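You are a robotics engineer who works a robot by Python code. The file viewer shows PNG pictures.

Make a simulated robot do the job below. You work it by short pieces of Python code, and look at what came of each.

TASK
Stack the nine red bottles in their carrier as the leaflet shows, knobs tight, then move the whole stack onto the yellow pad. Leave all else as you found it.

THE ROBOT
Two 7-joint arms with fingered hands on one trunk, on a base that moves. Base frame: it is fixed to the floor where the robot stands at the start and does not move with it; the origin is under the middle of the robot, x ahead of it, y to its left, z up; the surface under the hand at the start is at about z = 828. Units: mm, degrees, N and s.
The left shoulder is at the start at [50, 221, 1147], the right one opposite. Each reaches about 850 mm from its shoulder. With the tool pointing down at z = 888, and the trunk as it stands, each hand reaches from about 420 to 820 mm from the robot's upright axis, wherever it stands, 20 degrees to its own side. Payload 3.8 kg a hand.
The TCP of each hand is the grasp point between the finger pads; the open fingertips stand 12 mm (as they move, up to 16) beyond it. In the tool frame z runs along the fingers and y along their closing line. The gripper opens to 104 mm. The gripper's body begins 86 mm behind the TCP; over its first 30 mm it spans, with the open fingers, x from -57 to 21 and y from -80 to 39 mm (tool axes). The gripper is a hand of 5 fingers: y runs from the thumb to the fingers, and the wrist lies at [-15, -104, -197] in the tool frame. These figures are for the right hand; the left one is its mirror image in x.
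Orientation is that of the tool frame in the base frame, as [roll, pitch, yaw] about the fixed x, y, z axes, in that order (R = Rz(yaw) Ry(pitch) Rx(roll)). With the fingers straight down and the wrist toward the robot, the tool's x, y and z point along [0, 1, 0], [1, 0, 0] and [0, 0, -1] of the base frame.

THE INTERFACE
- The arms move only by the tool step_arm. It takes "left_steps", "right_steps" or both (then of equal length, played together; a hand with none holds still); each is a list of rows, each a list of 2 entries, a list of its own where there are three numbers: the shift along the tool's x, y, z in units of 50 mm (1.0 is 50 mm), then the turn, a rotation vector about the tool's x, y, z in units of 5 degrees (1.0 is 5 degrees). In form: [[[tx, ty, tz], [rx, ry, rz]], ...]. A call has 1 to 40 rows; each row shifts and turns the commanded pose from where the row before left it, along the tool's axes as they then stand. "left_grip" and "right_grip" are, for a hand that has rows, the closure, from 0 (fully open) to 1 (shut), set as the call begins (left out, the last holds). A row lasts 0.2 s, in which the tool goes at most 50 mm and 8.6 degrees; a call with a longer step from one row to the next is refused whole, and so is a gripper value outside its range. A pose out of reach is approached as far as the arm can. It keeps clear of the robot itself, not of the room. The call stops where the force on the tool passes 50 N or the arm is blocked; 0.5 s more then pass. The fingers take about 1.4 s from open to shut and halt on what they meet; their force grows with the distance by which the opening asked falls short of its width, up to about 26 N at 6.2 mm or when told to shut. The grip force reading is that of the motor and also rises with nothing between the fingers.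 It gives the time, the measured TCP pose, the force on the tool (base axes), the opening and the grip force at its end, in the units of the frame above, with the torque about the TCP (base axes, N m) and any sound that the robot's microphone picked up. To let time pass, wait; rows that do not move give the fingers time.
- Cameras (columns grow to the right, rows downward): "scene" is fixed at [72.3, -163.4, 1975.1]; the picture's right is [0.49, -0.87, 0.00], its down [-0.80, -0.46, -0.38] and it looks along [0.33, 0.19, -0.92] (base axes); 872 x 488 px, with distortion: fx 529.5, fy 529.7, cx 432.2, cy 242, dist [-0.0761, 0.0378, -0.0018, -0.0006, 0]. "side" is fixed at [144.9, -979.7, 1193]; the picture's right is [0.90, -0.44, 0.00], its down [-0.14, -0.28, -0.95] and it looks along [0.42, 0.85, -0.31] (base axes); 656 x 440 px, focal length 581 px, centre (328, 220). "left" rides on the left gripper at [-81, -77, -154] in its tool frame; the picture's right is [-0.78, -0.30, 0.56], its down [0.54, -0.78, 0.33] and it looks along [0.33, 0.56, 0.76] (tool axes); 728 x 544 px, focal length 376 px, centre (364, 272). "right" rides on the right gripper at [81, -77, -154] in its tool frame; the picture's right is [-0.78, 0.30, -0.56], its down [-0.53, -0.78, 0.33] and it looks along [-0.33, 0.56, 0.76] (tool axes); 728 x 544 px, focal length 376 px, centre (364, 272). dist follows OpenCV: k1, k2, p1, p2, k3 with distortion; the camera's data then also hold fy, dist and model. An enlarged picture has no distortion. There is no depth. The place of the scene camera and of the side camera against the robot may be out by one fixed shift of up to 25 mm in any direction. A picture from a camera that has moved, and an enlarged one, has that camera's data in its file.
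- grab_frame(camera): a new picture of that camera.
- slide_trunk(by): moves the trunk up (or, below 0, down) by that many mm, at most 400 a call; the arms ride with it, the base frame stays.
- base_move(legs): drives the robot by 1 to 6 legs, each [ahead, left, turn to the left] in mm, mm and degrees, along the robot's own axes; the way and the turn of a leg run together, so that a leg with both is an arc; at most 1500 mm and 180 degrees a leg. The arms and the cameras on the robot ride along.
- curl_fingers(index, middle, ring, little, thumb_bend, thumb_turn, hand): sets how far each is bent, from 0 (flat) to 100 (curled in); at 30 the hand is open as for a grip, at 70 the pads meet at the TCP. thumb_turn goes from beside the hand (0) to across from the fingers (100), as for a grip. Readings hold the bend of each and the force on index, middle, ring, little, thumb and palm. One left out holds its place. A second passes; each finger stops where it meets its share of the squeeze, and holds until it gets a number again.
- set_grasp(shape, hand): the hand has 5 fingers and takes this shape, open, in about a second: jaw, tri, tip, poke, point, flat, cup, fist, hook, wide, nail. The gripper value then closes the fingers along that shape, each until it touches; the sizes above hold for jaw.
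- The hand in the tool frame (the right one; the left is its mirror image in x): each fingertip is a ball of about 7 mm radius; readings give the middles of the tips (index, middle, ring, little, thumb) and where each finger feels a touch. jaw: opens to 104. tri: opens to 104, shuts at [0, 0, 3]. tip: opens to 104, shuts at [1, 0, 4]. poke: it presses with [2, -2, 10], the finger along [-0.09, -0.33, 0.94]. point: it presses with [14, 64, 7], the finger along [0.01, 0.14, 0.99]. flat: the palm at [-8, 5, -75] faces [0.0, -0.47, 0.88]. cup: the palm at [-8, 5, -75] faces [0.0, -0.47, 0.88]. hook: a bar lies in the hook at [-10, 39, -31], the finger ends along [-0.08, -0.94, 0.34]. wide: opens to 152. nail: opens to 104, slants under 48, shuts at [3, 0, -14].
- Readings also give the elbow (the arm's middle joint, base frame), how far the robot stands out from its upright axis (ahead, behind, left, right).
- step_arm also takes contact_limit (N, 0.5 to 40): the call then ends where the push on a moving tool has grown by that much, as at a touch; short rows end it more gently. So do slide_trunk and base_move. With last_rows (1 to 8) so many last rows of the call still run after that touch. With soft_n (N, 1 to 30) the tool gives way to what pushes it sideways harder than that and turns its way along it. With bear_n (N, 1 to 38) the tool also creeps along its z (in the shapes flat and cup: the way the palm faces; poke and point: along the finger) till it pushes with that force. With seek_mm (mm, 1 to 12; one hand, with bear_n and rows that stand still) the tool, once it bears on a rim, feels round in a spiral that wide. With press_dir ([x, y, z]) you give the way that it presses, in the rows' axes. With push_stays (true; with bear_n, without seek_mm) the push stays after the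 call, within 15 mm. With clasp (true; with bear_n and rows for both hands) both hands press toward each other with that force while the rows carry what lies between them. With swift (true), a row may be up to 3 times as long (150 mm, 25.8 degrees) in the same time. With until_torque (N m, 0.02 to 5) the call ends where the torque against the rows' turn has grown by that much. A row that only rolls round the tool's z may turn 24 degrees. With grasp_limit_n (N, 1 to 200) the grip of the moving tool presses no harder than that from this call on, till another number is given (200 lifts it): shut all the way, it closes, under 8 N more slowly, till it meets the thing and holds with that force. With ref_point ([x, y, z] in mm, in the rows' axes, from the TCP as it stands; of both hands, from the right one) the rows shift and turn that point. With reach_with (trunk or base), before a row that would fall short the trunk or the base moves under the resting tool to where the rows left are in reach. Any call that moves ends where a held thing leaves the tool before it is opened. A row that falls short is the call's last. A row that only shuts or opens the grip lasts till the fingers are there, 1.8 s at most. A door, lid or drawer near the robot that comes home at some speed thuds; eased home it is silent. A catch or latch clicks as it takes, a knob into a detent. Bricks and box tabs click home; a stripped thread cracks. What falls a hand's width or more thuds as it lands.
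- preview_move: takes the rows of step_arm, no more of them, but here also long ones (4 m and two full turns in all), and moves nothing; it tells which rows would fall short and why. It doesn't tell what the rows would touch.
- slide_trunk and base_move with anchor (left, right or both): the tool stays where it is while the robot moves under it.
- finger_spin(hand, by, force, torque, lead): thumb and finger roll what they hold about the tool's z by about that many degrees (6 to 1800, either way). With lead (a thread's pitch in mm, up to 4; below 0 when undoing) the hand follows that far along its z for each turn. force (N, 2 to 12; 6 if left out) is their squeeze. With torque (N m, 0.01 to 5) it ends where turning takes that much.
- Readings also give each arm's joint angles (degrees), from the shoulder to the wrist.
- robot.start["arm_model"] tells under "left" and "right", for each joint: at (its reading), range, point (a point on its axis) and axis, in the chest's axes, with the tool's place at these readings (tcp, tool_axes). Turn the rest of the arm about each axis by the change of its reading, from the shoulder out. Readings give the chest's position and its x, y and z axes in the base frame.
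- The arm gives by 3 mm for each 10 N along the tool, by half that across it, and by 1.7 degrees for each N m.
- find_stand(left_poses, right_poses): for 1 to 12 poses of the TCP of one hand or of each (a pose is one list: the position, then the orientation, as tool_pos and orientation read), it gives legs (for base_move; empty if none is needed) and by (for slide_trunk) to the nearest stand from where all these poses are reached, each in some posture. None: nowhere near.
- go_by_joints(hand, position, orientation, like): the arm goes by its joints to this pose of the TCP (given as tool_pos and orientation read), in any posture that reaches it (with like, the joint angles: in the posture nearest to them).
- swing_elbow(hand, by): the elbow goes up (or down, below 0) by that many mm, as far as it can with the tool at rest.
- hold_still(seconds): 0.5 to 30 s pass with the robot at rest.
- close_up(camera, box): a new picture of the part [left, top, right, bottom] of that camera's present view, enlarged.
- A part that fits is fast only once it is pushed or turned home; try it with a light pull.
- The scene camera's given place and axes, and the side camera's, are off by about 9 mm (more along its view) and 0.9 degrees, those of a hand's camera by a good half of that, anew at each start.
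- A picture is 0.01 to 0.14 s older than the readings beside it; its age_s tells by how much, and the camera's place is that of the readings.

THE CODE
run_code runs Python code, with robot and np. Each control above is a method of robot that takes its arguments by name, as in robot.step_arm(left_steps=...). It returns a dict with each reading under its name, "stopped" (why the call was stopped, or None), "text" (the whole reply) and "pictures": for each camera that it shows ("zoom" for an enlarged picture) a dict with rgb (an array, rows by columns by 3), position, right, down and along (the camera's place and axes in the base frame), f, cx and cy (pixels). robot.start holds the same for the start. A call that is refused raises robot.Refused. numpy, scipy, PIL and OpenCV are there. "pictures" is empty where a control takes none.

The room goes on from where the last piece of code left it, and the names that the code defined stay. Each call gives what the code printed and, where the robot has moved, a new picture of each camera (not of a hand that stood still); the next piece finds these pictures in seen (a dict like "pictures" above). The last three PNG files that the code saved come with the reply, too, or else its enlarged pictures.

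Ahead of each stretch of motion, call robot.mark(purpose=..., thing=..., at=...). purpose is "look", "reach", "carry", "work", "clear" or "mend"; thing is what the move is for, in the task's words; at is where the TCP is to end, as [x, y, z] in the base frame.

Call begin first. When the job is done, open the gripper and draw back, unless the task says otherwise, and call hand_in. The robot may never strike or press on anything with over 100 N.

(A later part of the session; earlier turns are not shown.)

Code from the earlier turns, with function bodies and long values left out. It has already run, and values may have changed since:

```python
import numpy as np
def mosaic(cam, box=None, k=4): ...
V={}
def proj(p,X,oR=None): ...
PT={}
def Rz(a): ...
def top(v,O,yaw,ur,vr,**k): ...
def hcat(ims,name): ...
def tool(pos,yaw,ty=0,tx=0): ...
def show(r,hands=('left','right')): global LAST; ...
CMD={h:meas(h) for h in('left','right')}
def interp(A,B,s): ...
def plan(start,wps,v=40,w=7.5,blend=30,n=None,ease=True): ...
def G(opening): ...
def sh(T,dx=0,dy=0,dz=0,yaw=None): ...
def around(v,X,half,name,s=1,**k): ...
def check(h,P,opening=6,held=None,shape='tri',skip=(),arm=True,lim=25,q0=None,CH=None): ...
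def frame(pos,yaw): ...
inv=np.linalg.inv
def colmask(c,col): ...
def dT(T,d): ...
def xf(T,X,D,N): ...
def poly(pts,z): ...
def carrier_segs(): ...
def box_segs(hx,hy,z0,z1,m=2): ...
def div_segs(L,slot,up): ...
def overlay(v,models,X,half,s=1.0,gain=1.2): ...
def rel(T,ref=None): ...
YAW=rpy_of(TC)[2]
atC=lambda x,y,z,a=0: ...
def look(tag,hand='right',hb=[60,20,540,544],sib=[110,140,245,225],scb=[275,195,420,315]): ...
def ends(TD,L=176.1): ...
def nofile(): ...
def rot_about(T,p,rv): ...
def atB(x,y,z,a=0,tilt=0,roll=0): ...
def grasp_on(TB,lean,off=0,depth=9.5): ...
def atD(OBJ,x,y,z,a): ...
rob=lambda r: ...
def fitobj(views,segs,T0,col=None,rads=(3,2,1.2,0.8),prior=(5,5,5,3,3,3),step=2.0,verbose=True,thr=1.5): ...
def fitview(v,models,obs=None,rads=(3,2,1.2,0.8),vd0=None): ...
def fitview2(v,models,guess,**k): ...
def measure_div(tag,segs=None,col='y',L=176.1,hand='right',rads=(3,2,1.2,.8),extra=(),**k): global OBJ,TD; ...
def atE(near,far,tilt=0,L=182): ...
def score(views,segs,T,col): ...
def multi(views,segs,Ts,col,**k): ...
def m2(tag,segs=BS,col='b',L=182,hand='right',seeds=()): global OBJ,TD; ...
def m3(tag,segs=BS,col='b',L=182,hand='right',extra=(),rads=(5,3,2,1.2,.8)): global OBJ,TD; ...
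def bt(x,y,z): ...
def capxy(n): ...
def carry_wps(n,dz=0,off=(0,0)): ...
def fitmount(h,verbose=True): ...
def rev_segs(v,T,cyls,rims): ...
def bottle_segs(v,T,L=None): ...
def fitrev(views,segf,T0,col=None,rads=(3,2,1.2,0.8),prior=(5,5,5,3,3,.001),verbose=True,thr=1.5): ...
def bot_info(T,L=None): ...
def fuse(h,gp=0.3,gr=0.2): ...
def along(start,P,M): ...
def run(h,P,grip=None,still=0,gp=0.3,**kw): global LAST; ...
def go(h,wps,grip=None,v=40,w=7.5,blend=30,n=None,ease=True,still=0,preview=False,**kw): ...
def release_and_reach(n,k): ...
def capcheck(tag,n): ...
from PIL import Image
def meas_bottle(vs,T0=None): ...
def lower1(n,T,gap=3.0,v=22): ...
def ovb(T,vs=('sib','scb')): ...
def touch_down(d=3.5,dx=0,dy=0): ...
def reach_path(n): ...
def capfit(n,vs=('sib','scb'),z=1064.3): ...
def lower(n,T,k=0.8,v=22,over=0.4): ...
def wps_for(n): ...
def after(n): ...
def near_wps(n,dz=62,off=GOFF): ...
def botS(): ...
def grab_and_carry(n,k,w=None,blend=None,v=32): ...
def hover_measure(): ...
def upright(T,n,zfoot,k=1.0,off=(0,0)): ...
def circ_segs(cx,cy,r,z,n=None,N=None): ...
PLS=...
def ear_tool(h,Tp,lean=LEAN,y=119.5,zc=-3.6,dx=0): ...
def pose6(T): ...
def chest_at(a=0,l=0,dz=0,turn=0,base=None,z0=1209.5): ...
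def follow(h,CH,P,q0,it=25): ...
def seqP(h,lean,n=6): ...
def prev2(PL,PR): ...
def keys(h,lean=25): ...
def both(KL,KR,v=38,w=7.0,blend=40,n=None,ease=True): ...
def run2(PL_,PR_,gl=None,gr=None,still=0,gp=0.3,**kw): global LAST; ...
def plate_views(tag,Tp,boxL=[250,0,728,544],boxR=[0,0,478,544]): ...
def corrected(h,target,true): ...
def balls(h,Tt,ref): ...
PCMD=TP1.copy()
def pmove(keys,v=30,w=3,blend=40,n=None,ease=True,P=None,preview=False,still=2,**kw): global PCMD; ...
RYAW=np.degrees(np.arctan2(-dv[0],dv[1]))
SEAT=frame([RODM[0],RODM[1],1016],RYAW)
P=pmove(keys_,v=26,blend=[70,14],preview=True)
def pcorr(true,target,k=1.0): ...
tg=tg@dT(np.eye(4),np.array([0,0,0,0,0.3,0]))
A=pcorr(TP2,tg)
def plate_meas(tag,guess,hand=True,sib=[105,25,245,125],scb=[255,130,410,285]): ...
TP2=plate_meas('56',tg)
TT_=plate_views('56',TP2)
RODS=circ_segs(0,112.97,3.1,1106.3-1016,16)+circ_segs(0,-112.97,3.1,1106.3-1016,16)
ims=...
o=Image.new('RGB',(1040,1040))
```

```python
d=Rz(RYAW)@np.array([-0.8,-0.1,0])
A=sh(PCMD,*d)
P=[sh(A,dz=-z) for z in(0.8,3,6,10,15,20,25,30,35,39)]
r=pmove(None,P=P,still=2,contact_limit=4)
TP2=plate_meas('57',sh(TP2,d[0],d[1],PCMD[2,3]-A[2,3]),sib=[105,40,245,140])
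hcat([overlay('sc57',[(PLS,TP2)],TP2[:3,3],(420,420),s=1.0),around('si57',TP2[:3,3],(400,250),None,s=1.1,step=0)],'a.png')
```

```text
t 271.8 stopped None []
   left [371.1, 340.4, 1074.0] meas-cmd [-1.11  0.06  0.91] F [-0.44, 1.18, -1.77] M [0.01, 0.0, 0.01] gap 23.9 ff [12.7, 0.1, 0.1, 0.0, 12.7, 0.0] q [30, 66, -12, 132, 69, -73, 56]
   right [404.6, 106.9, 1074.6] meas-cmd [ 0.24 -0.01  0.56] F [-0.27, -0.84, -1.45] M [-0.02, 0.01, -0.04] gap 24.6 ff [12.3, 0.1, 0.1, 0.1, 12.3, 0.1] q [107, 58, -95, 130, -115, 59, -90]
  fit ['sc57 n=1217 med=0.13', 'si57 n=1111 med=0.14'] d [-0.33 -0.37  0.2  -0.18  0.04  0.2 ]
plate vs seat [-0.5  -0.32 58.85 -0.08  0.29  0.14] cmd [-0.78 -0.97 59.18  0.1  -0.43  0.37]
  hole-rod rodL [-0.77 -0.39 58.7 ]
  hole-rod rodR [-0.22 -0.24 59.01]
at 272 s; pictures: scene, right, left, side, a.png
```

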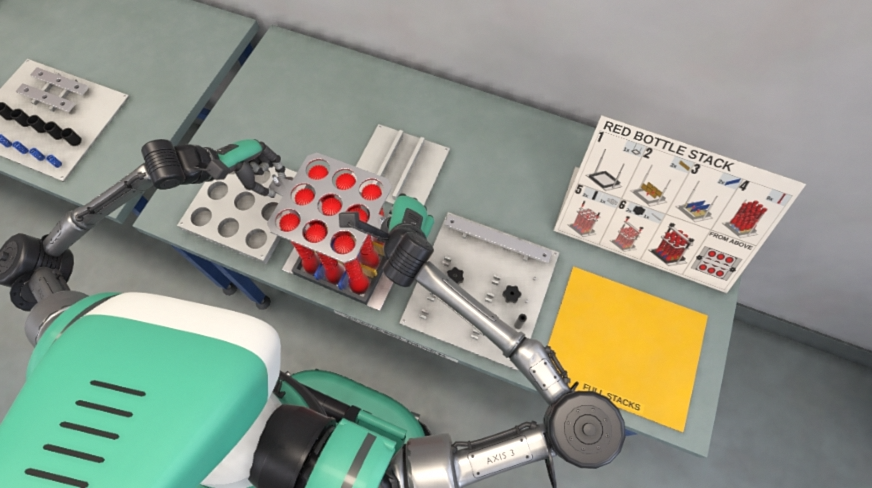

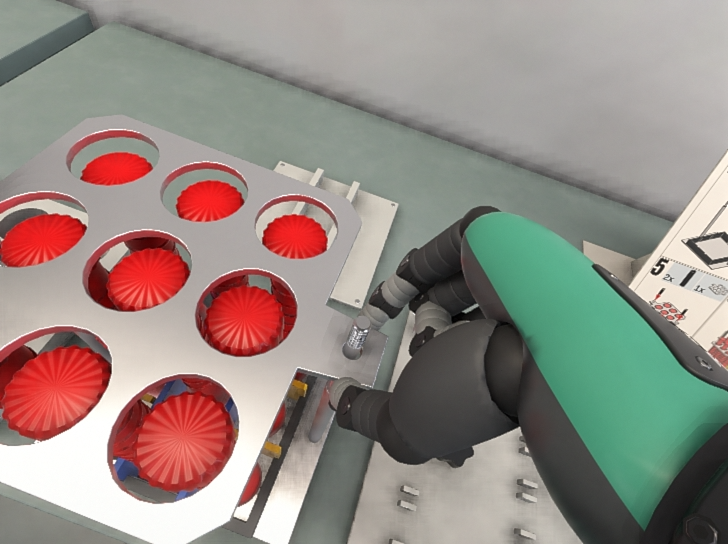

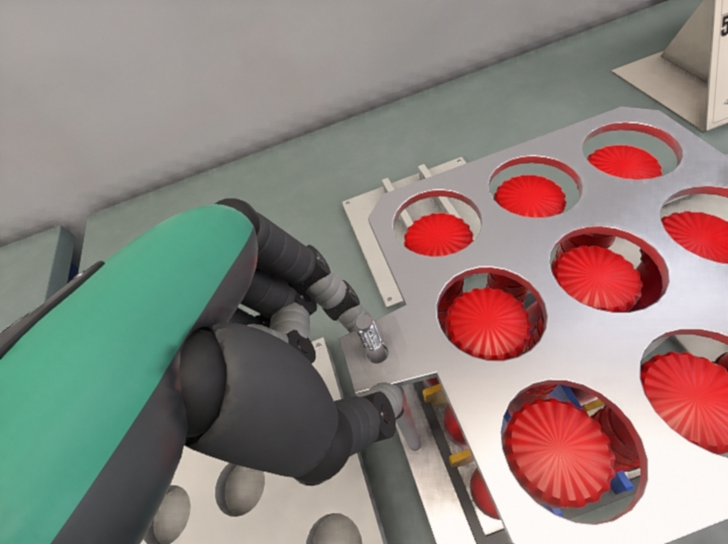

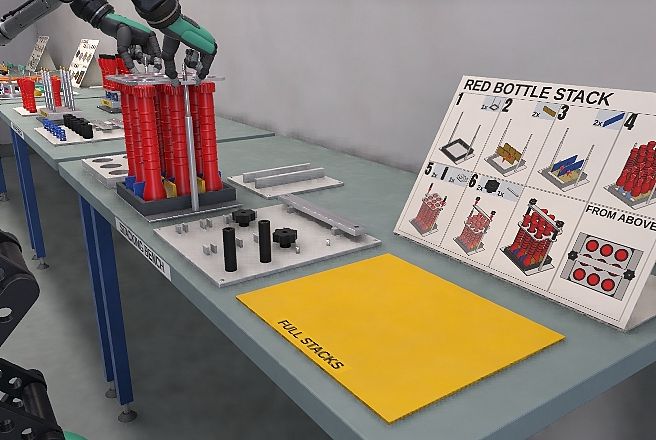

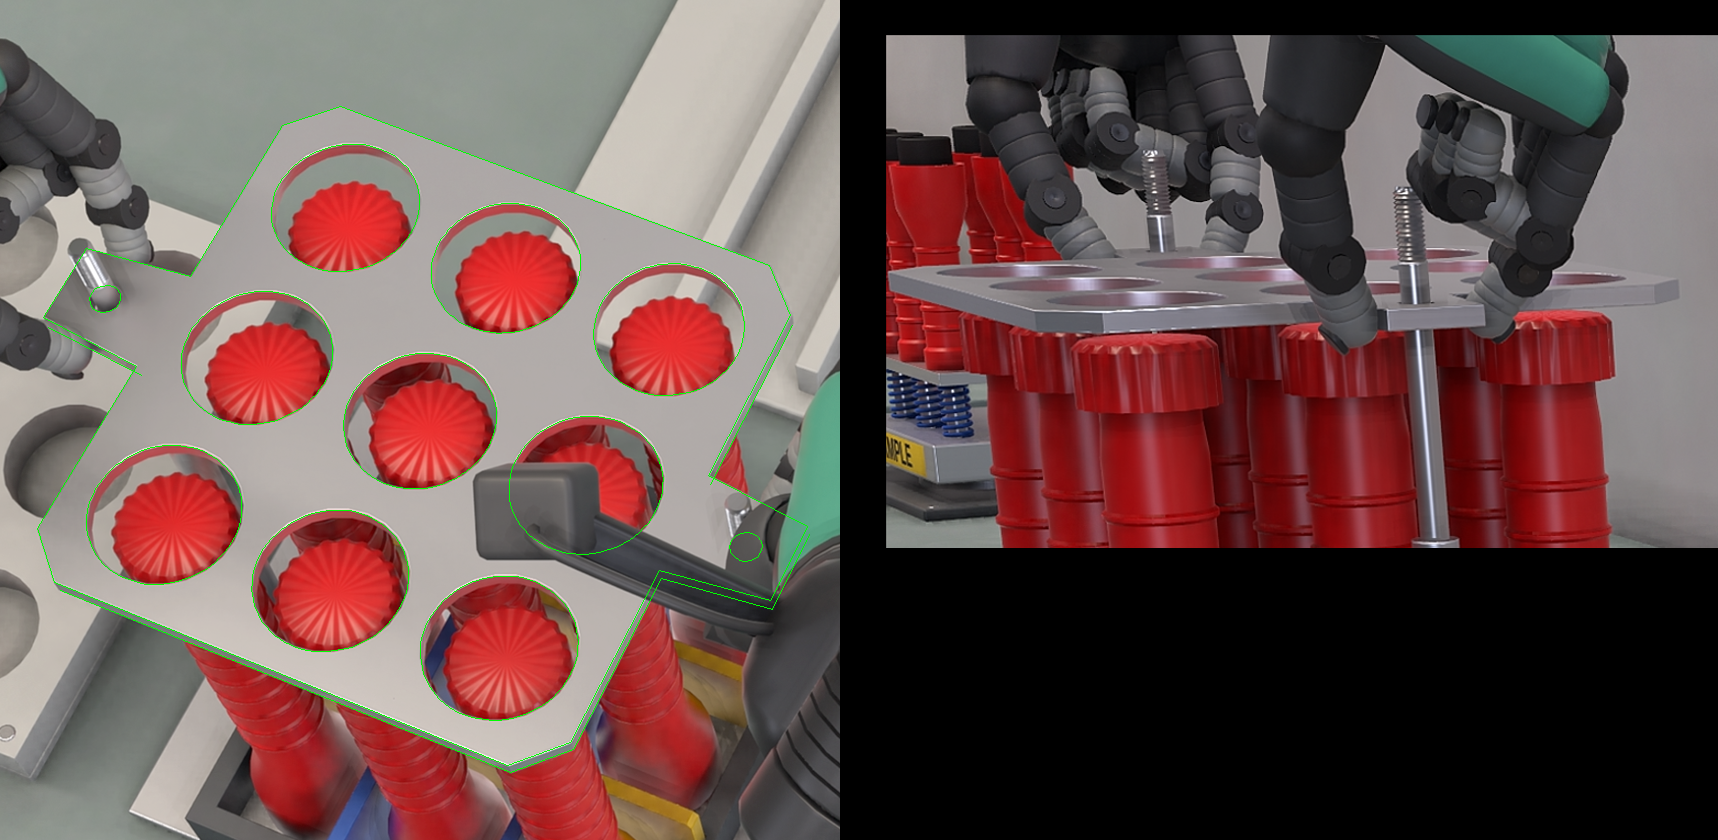

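```python
A=PCMD.copy()
P=[sh(A,dz=-z) for z in(2,5,9,14,19,24,29,34,39,44,49,53,56,58,59.3)]
r=pmove(None,P=P,still=2,contact_limit=3.5)
TP2=plate_meas('58',sh(TP2,dz=PCMD[2,3]-A[2,3]),sib=[105,60,245,160],scb=[260,145,415,300])
hcat([overlay('sc58',[(PLS,TP2)],TP2[:3,3],(420,420),s=1.0),around('si58',TP2[:3,3],(400,250),None,s=1.1,step=0)],'d.png')
```

```text
t 275.4 stopped None []
   left [371.1, 338.8, 1015.4] meas-cmd [-1.11 -1.54  1.61] F [0.04, 1.22, -0.77] M [0.0, 0.02, 0.02] gap 23.6 ff [13.1, 0.1, 0.0, 0.0, 13.0, 0.0] q [18, 67, -12, 132, 62, -64, 55]
   right [403.7, 106.5, 1015.2] meas-cmd [-0.66 -0.41  0.46] F [0.67, -0.55, -1.16] M [0.01, -0.02, 0.0] gap 24.6 ff [13.0, 0.0, 0.0, 0.0, 11.9, 0.0] q [100, 58, -99, 131, -127, 55, -86]
  fit ['sc58 n=1075 med=0.14', 'si58 n=886 med=0.13'] d [-0.4   0.73  0.64  0.13 -0.32 -0.24]
plate vs seat [-0.8   0.46  0.19  0.01 -0.05 -0.1 ] cmd [-0.78 -0.97 -0.12  0.1  -0.43  0.37]
  hole-rod rodL [-0.61  0.39  0.21]
  hole-rod rodR [-1.    0.53  0.17]
at 275 s; pictures: scene, right, left, side, d.png
```

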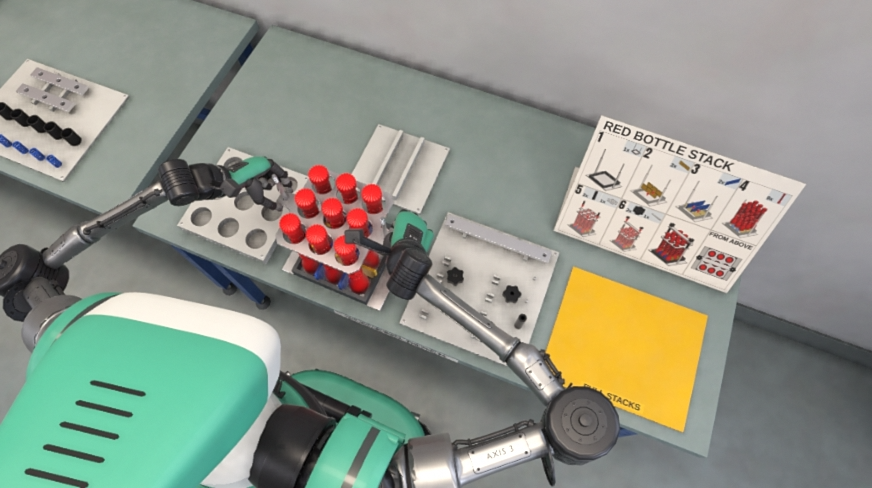

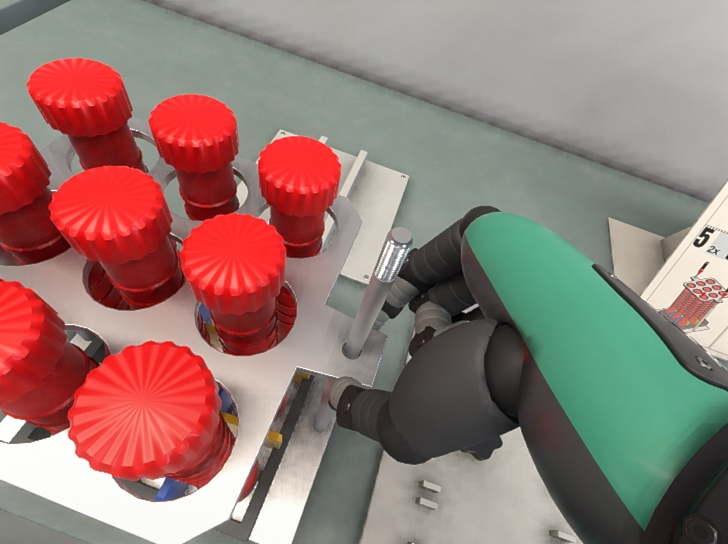

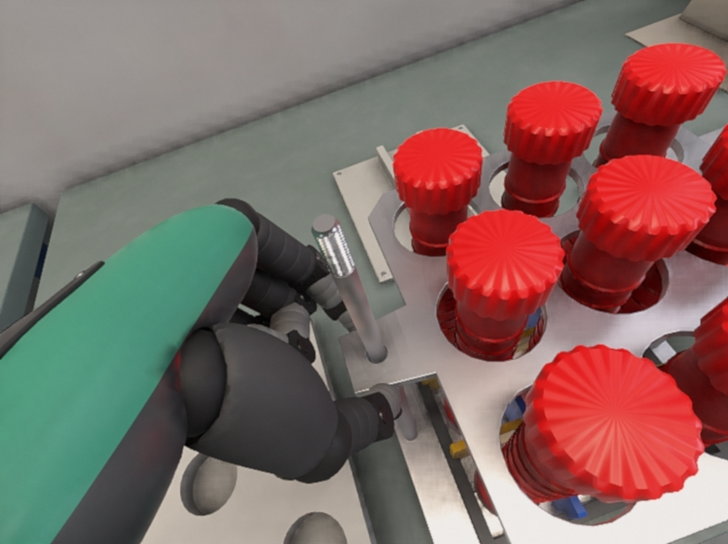

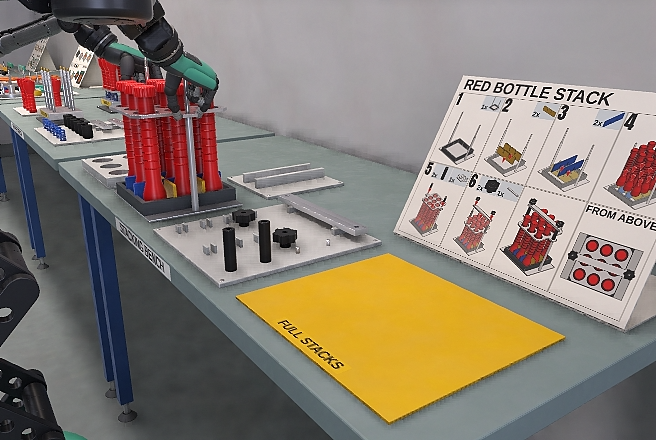

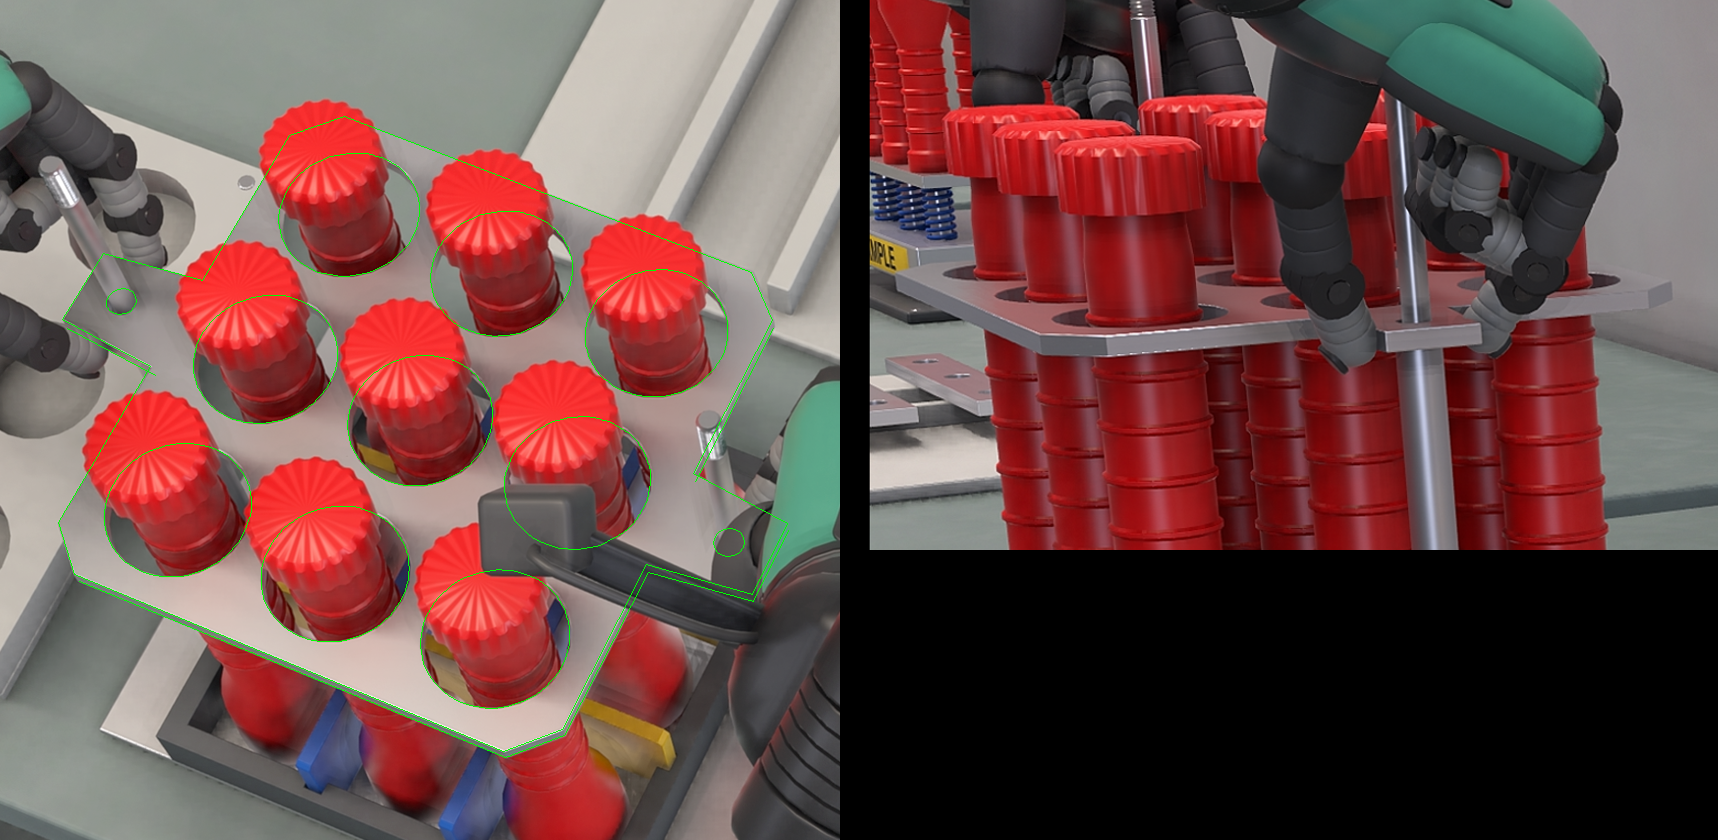

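```python
ims=[around('si58',(SEAT@[0,-113,-6,1])[:3],(90,60),None,s=4,step=0)]
def sp_segs(v,T): return rev_segs(v,T,[(8.75,-3,-60)],[(8.6,0,'far'),(8.75,-64,'near')])
TS={}
for n in('sp1','sp2'):
    TS[n]=fitrev(['scT','siT'],sp_segs,frame(PT[n],YAW),None,rads=(2,1.2,0.8),prior=(5,5,3,.2,.2,.001)); print(n,PT[n],TS[n][:3,3])
    ims+=[overlay(v,[(sp_segs(v,TS[n]),TS[n])],(TS[n]@[0,0,-32,1])[:3],(60,160) if v=='siT' else (70,100),s=2.2) for v in('siT','scT')]
hcat(ims,'a.png')
print(V['siT']['rgb'].shape)
Image.fromarray(V['siT']['rgb']).save('b.png')
```

```text
fit ['scT n=110 med=0.26', 'siT n=116 med=0.09'] d [0.1  0.24 0.08 0.05 0.   0.  ]
sp1 [ 373.95 -201.41  892.5 ] [ 374.05 -201.17  892.58]
  fit ['scT n=115 med=0.18', 'siT n=116 med=0.07'] d [-0.14  0.02  0.15  0.06  0.   -0.  ]
sp2 [ 431.52 -193.07  892.5 ] [ 431.38 -193.05  892.65]
(630, 1410, 3)
at 275 s; pictures: a.png, b.png
```

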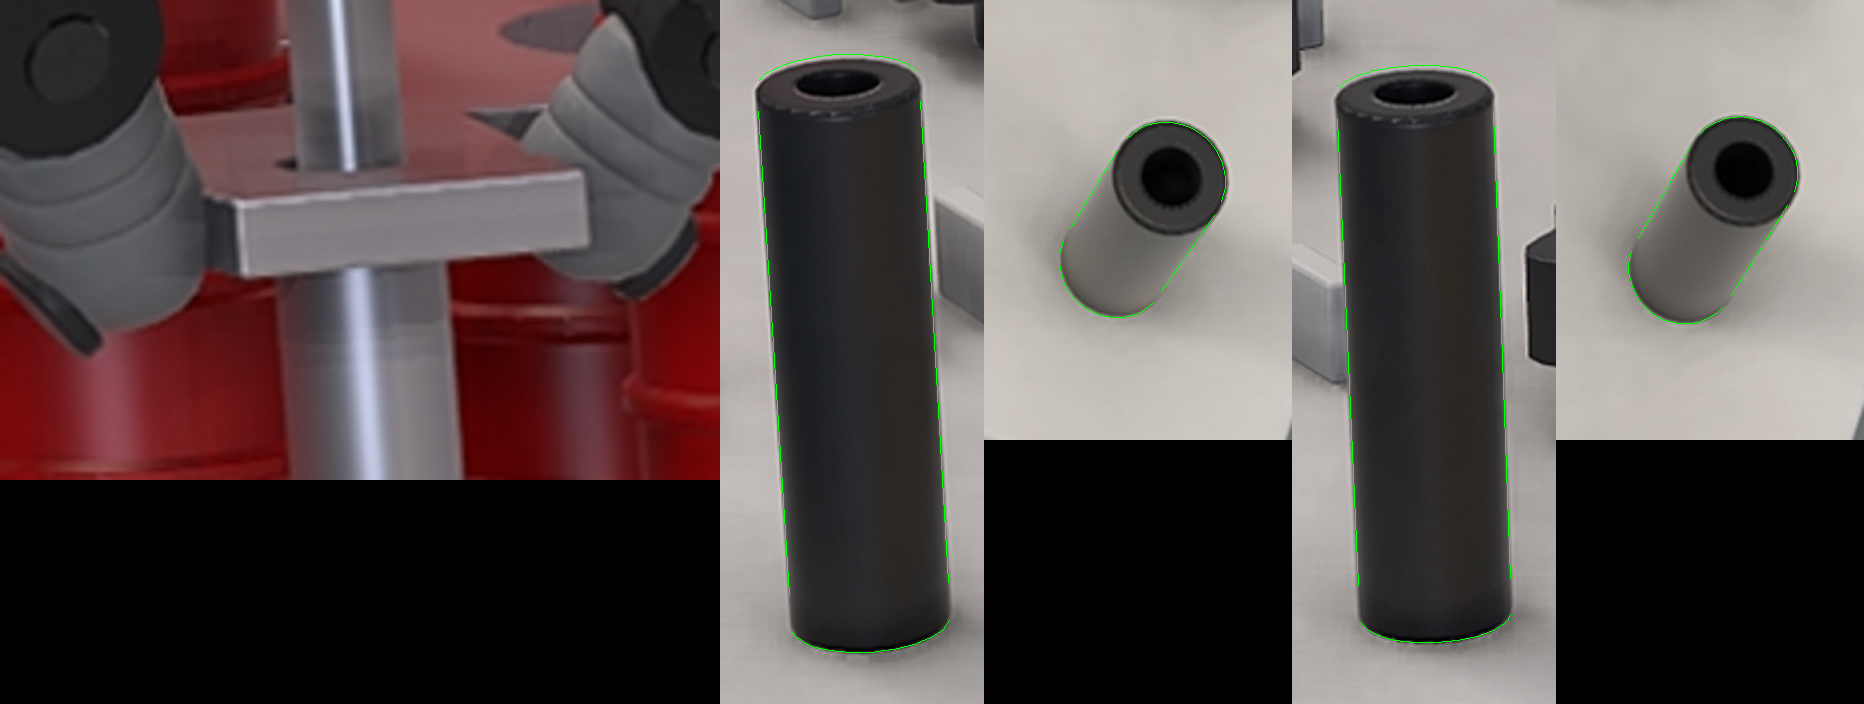

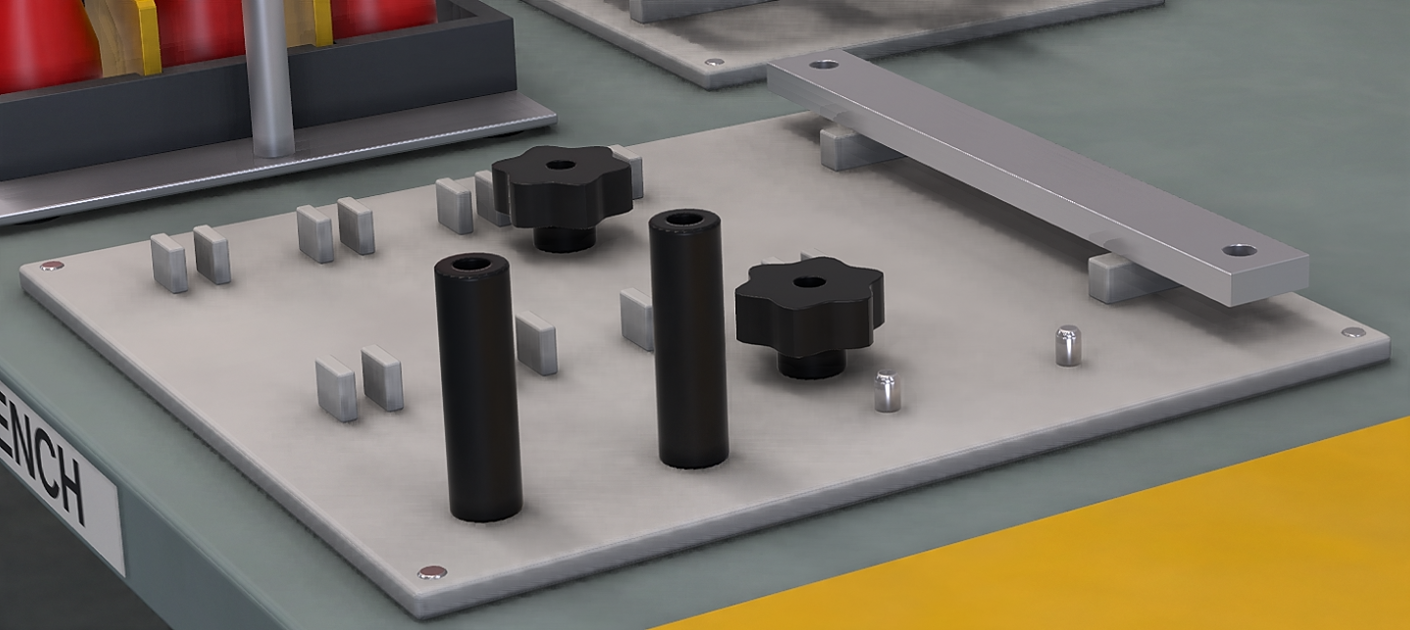

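```python
HS=YAW-20
def sp_tool(pos,hd): return tool(pos,hd,0,-2)
ZS=892.3-14+3.7
ey=Rz(RYAW)[:,1]
GS=sp_tool([*TS['sp2'][:2,3],ZS],HS)
KL=[sh(CMD['left'],*(ey*45+[0,0,12])),sh(CMD['left'],*(ey*110+[0,0,60]))]
KR=[sh(CMD['right'],*(-ey*60+[0,0,8])),interp(sh(GS,dz=85),CMD['right'],0.12),sh(GS,dz=42)]
PR=plan(CMD['right'],KR,36,6,blend=[30,35]); PL=plan(CMD['left'],KL,36,6,blend=25,n=7); PL+= [PL[-1]]*(len(PR)-len(PL))
print(len(PR),prev2(PL,PR).split('\n')[0])
check('left',[CMD['left']]+PL,44,shape='tip',lim=20); check('right',[CMD['right']]+PR,44,shape='tip',lim=20)
robot.mark(purpose="clear",thing="hole plate",at=list(KR[0][:3,3]))
run2([],[],G(44),G(44),still=1)
robot.mark(purpose="reach",thing="first spacer",at=list(GS[:3,3]))
run2(PL,PR,still=0)
r=show(robot.set_grasp(shape='tri',hand='right'),())
V['r59']=mosaic('right',[0,100,560,544],3)
TP2=plate_meas('59',TP2,sib=[105,60,245,160],scb=[260,145,415,300])
Image.fromarray(V['r59']['rgb']).resize((1120,888)).save('a.png')
```

```text
11 every row is in reach
  check left rows 12 joint margin 12 q_end [-10.  69.  31. 126.  83. -70.  35.] [((13.5, 0.0), ('curled', 'rodLup')), ((14.4, 0.7), ('fingers', 'rodL')), ((14.6, 0.0), ('thumb', 'rodL')), ((15.4, 0.0), ('palm', 'rodLup')), ((16.2, 0.7), ('fingers', 'rodLup')), ((17.0, 0.0), ('thumb', 'rodLup'))]
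  check right rows 12 joint margin 10 q_end [  78.   90.  -91.  130. -140.   62. -104.] [((11.9, 0.0), ('thumb', 'rodR')), ((13.0, 0.0), ('curled', 'rodRup')), ((14.3, 0.0), ('thumb', 'rodRup')), ((15.0, 0.0), ('palm', 'rodRup')), ((17.8, 0.0), ('fingers', 'rodR')), ((19.8, 0.0), ('fingers', 'rodRup'))]
 t 277.1 stopped None []
   left [371.2, 338.7, 1015.1] meas-cmd [-1.01 -1.64  1.31] F [-0.06, 0.22, 0.1] M [0.01, -0.02, -0.01] gap 42.8 ff [0.0, 0.0, 0.0, 0.0, 0.0, 0.0] q [18, 67, -12, 132, 62, -64, 55]
   right [403.2, 106.4, 1015.4] meas-cmd [-1.16 -0.51  0.66] F [0.13, -0.42, -0.12] M [-0.02, -0.01, 0.01] gap 43.5 ff [0.0, 0.0, 0.0, 0.0, 0.0, 0.1] q [100, 58, -99, 131, -127, 55, -86]
 t 280.1 stopped None []
   left [343.6, 446.6, 1076.5] meas-cmd [-1.28 -0.29  2.71] F [0.0, 0.8, 0.0] M [0.01, 0.0, 0.01] gap 42.8 ff [0.1, 0.0, 0.1, 0.1, 0.0, 0.1] q [-8, 68, 30, 126, 83, -71, 35]
   right [429.6, -193.6, 925.5] meas-cmd [-1.78 -0.55  1.5 ] F [0.4, 0.1, 0.2] M [0.01, -0.01, -0.01] gap 43.5 ff [0.0, 0.0, 0.0, 0.1, 0.0, 0.1] q [94, 90, -106, 130, -140, 62, -105]
t 281.0 stopped: None
  fit ['sc59 n=1131 med=0.13', 'si59 n=677 med=0.11'] d [ 0.01 -0.04  0.03  0.   -0.04  0.04]
plate vs seat [-0.8   0.41  0.22  0.01 -0.08 -0.06] cmd [-0.78 -0.97 -0.12  0.1  -0.43  0.37]
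  hole-rod rodL [-0.68  0.34  0.24]
  hole-rod rodR [-0.91  0.48  0.21]
at 292 s; pictures: scene, right, left, side, a.png
```

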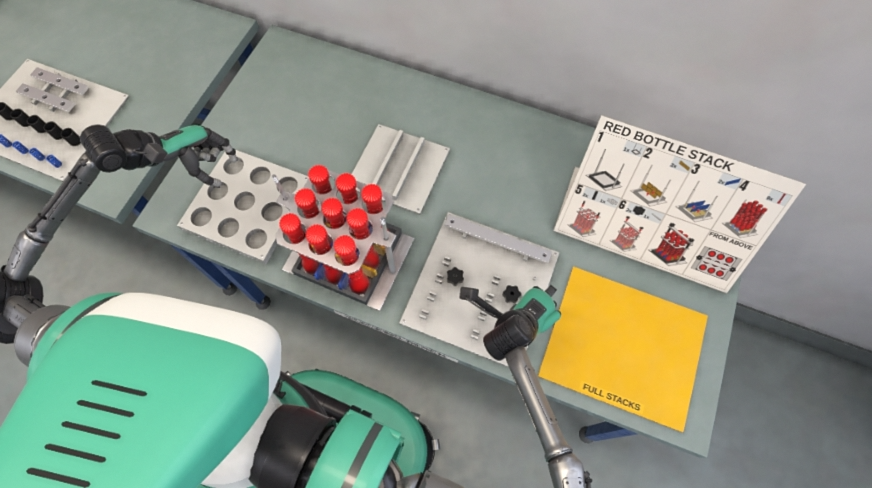

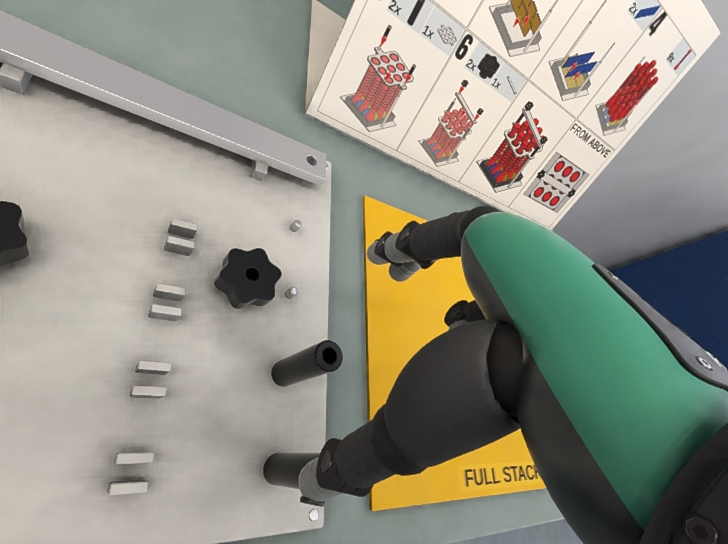

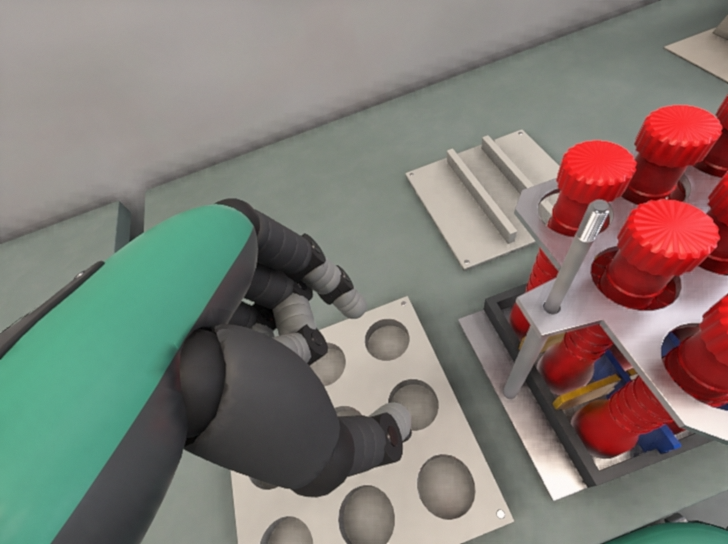

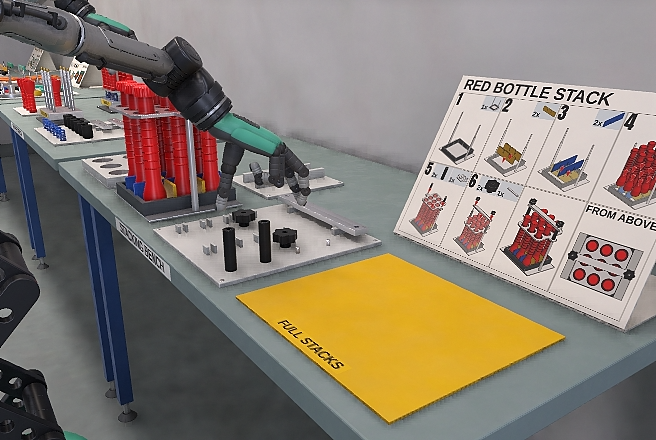

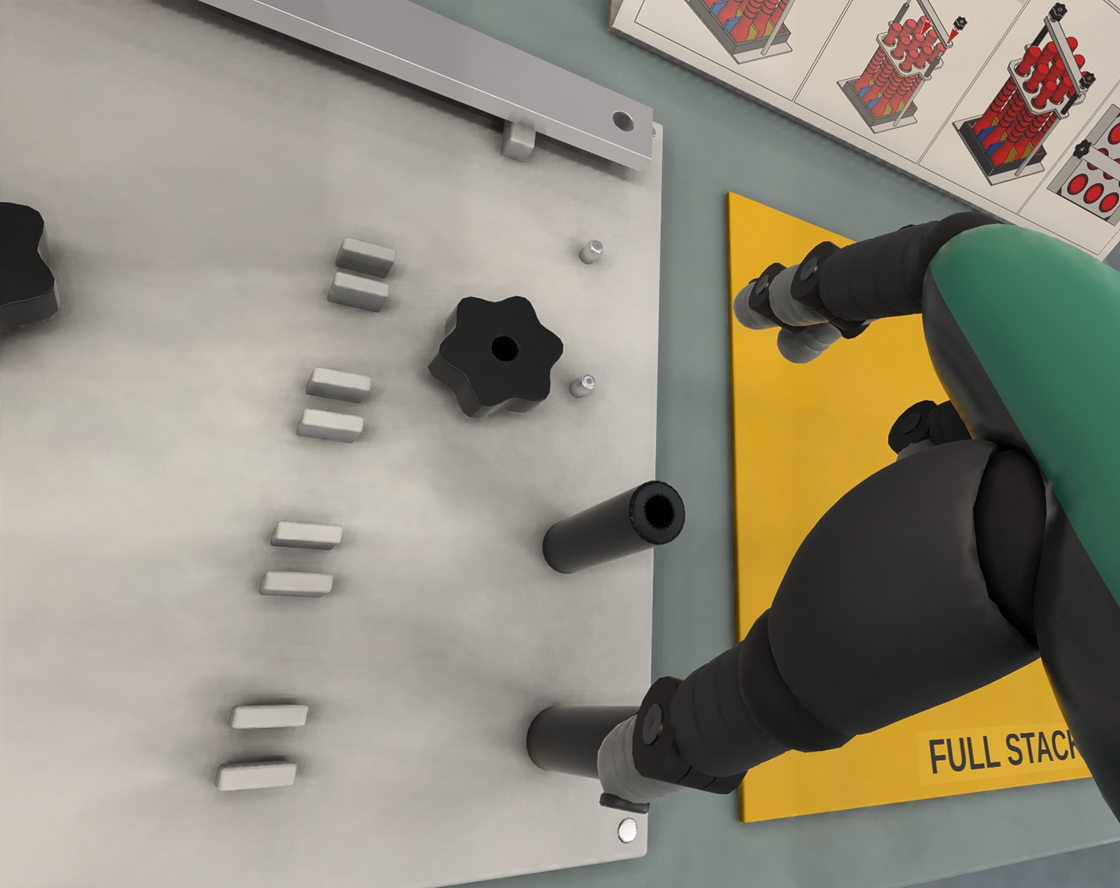

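```python
def bar_model(hx=13,hy=126,t=10):
    S=[]; O=[(hx,hy),(-hx,hy),(-hx,-hy),(hx,-hy)]
    for a,b in zip(O,O[1:]+O[:1]):
        d=np.array(b)-a; n=np.array([d[1],-d[0],0])/np.linalg.norm(d)
        S.append(((*a,0),(*b,0),[[0,0,1],list(n)])); S.append(((*a,-t),(*b,-t),[list(n),[0,0,-1]]))
    for y in(-112.9,112.9): S+=circ_segs(0,y,4.8,0,16)
    return S
BARS=bar_model()
bm=(PT['barL']+PT['barR'])/2; dv=PT['barL']-PT['barR']
TB=fitobj(['scT','siT'],BARS,frame(bm,np.degrees(np.arctan2(-dv[0],dv[1]))),rads=(2,1.2,0.8),prior=(5,5,5,.3,.3,3),step=1.0); print(rel(TB,np.eye(4)))
top('scT',TB[:3,3],rel(TB,np.eye(4))[5],(-135,135),(-25,25),res=6,name='b.png',grid=5)
Tt=fitview2('r59',[(BARS,TB)]+[(sp_segs('r59',TS[n]),TS[n]) for n in TS],CMD['right'])
print('true',rel(Tt,frame(TS['sp2'][:3,3],HS)),'cmd',rel(CMD['right'],frame(TS['sp2'][:3,3],HS)))
overlay('r59',[(BARS,TB)]+[(sp_segs('r59',TS[n]),TS[n]) for n in TS],np.array([480,-170,850]),(420,620),s=0.9).save('a.png')
```

```text
fit ['scT n=734 med=0.24', 'siT n=863 med=0.09'] d [-0.05  0.34 -0.06  0.27 -1.26  0.11]
[585.93 -59.75 850.52   0.09  -1.28   8.15]
  view r59 vd [ 1.06 -0.2  -0.64  0.03  0.01 -0.04] n 311 med 0.25
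  view r59 vd [-1.   -0.31  1.46  0.05 -0.01 -0.03] n 383 med 0.16
true [ -3.33  -1.31  32.31 178.05  -0.08  89.98] cmd [ -0.48  -0.28  31.8  178.02  -0.    90.  ]
at 292 s; pictures: b.png, a.png
```

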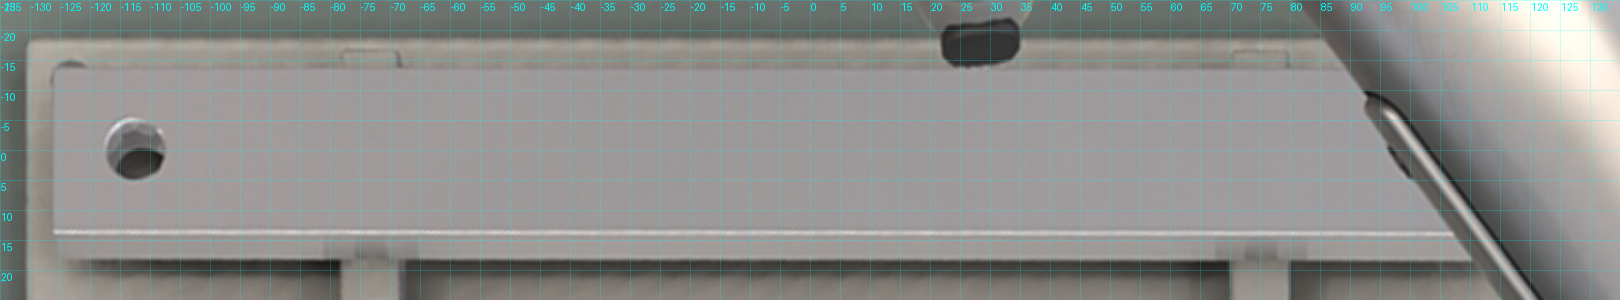

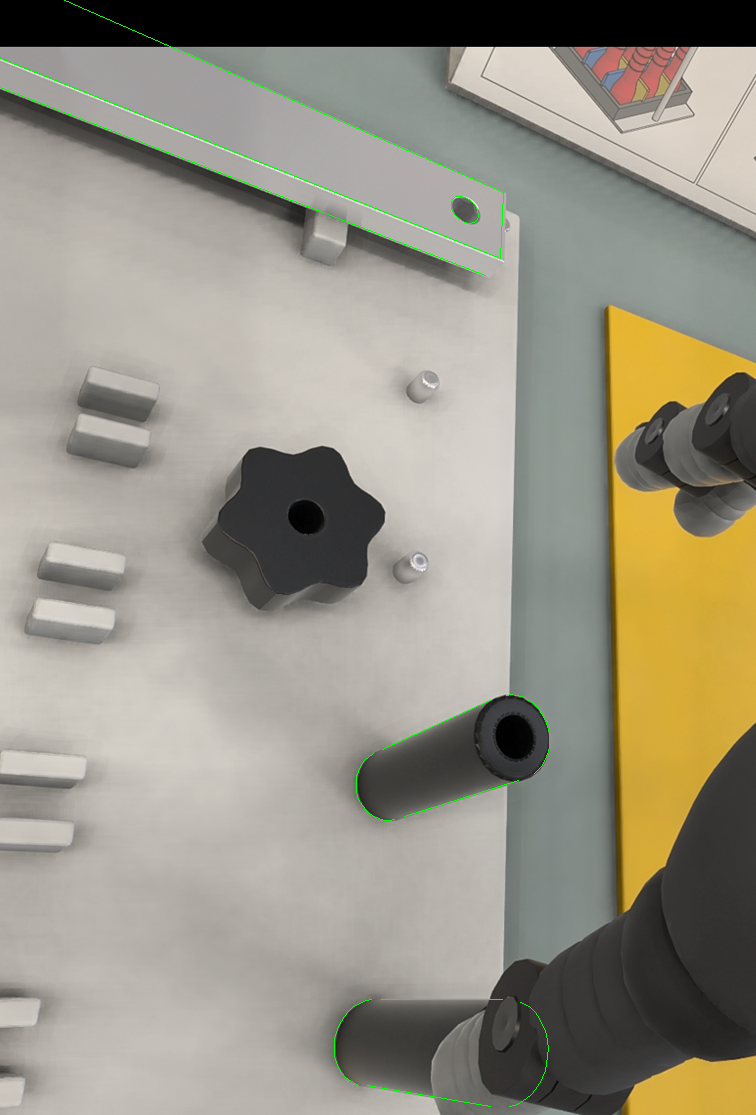

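```python
BARS=bar_model(13.9,126.7,10)
TB=fitobj(['scT','siT'],BARS,frame(TB[:3,3],8.15),rads=(1.2,0.8),prior=(5,5,5,.3,.3,3),step=1.0); print(rel(TB,np.eye(4)))
mods=[(BARS,TB)]+[(sp_segs('r59',TS[n])+circ_segs(0,0,4.75,-0.3,16),TS[n]) for n in TS]
V['r59'].pop('vd',None)
Tt=fitview2('r59',mods,CMD['right'],rads=(4,3,2,1.2,0.8))
print('true',rel(Tt,frame(TS['sp2'][:3,3],HS)),'cmd',rel(CMD['right'],frame(TS['sp2'][:3,3],HS)))
hcat([overlay('r59',mods,np.array([480,-170,850]),(420,620),s=0.8),overlay('siT',mods,TB[:3,3],(330,200),s=1.4)],'a.png')
```

```text
fit ['scT n=772 med=0.10', 'siT n=869 med=0.07'] d [-0.42 -0.75  0.37 -0.06  0.8  -0.01]
[585.51 -60.5  850.89   0.05   0.8    8.14]
  view r59 vd [-1.01 -0.18  0.86 -0.03 -0.02 -0.03] n 408 med 0.13
  view r59 vd [-1.01 -0.18  0.86 -0.03 -0.02 -0.03] n 408 med 0.13
true [ -3.3   -1.37  31.84 178.02  -0.01  89.98] cmd [ -0.48  -0.28  31.8  178.02  -0.    90.  ]
at 292 s; pictures: a.png
```

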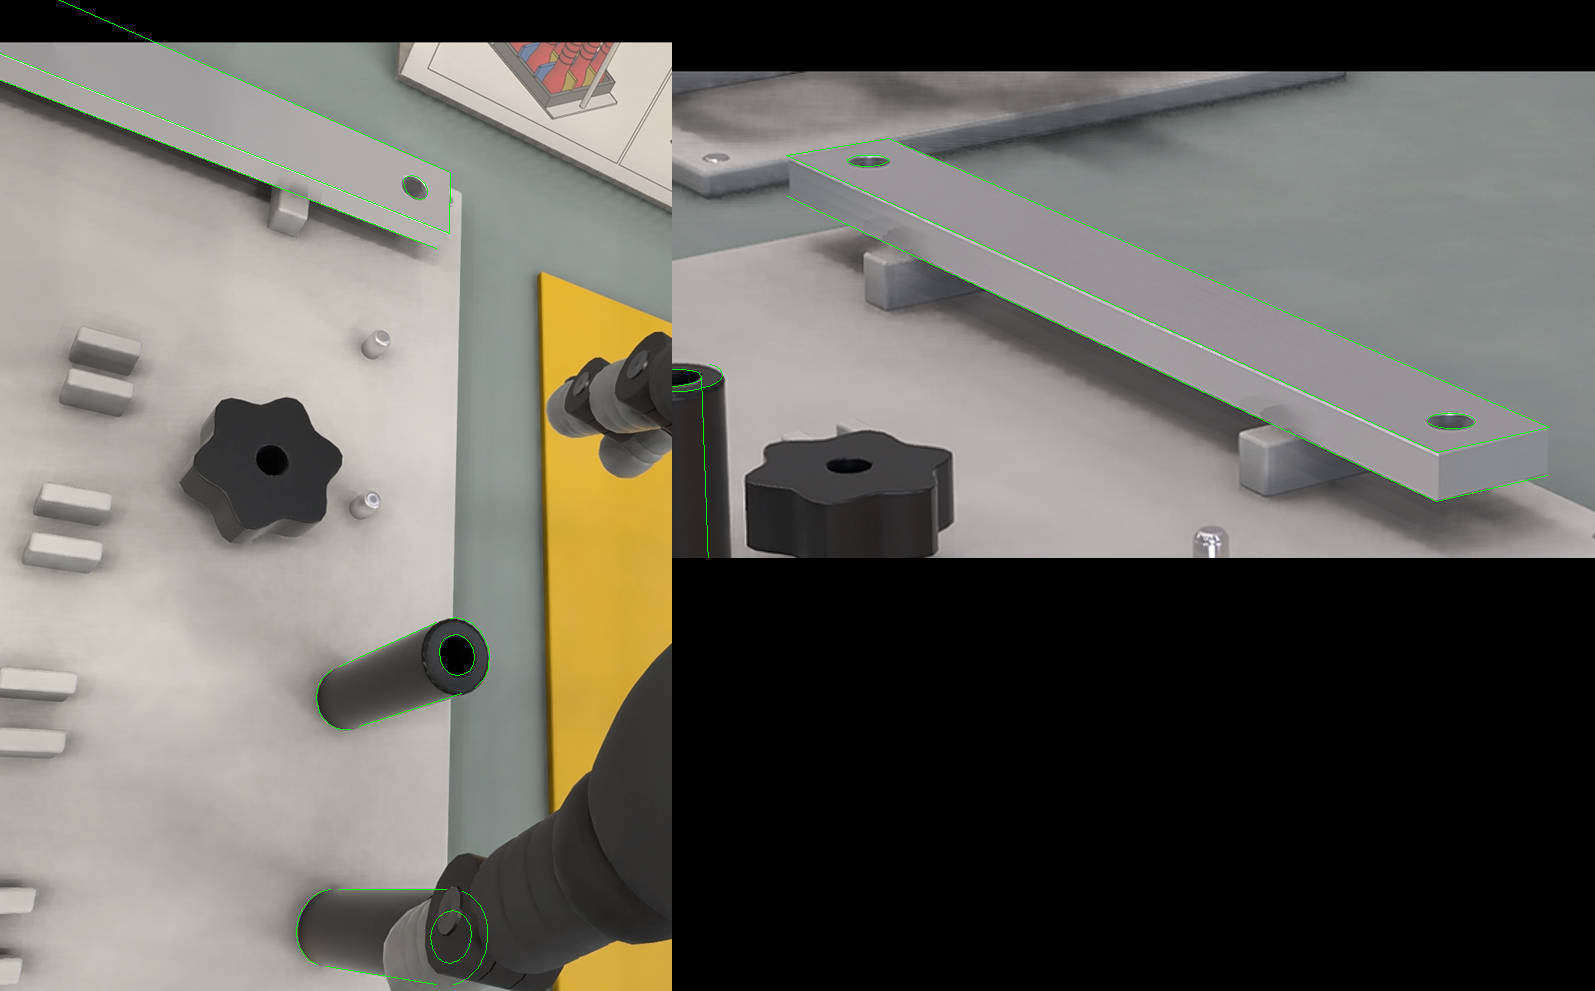

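```python
GS=sp_tool(np.r_[TS['sp2'][:2,3],ZS]+Rz(HS)@[0.6,0,0],HS)
A=corrected('right',GS,Tt)
P=[sh(A,dz=z) for z in(39,36,32,27,18,8,2,0)]
r=run('right',P,grip=G(30),still=1,gp=0)
def hand_vs(tag,mods_f,h='right',box=[150,150,500,544],k=4,**kw):
    v=h[0]+tag; V[v]=mosaic(h,box,k); return fitview2(v,mods_f(v),CMD[h],**kw)
mf=lambda v:[(BARS,TB)]+[(sp_segs(v,TS[n])+circ_segs(0,0,4.75,-0.3,16),TS[n]) for n in TS]
Tt=hand_vs('60',mf,box=[100,60,480,544],k=3)
F=frame(TS['sp2'][:3,3],HS); print('true',rel(Tt,F)); print((np.c_[np.array(LAST['right_fingertips'])[[0,1,4]],[1,1,1]]@(inv(F)@Tt).T)[:,:3])
overlay('r60',mf('r60'),TS['sp2'][:3,3],(330,330),s=1.2).save('a.png')
```

```text
t 296.3 right [433.2, -194.4, 882.5] meas-cmd [-1.75 -1.66  0.54] F [-0.8, 0.2, 0.2] M [0.02, 0.0, 0.0] gap 30.3 ff [0.0, 0.1, 0.0, 0.1, 0.0, 0.1] q [89, 87, -109, 126, -146, 58, -99] []
  view r60 vd [-0.45  0.25 -0.56  0.   -0.04 -0.02] n 434 med 0.10
  view r60 vd [-0.45  0.24 -0.56  0.   -0.04 -0.02] n 433 med 0.10
true [  0.93   0.6   -9.91 178.1   -0.1   90.06]
[[ 22.04   9.42 -13.29]
 [ 22.65  -8.38 -13.  ]
 [-22.05  -0.32 -14.08]]
at 296 s; pictures: scene, right, side, a.png
```

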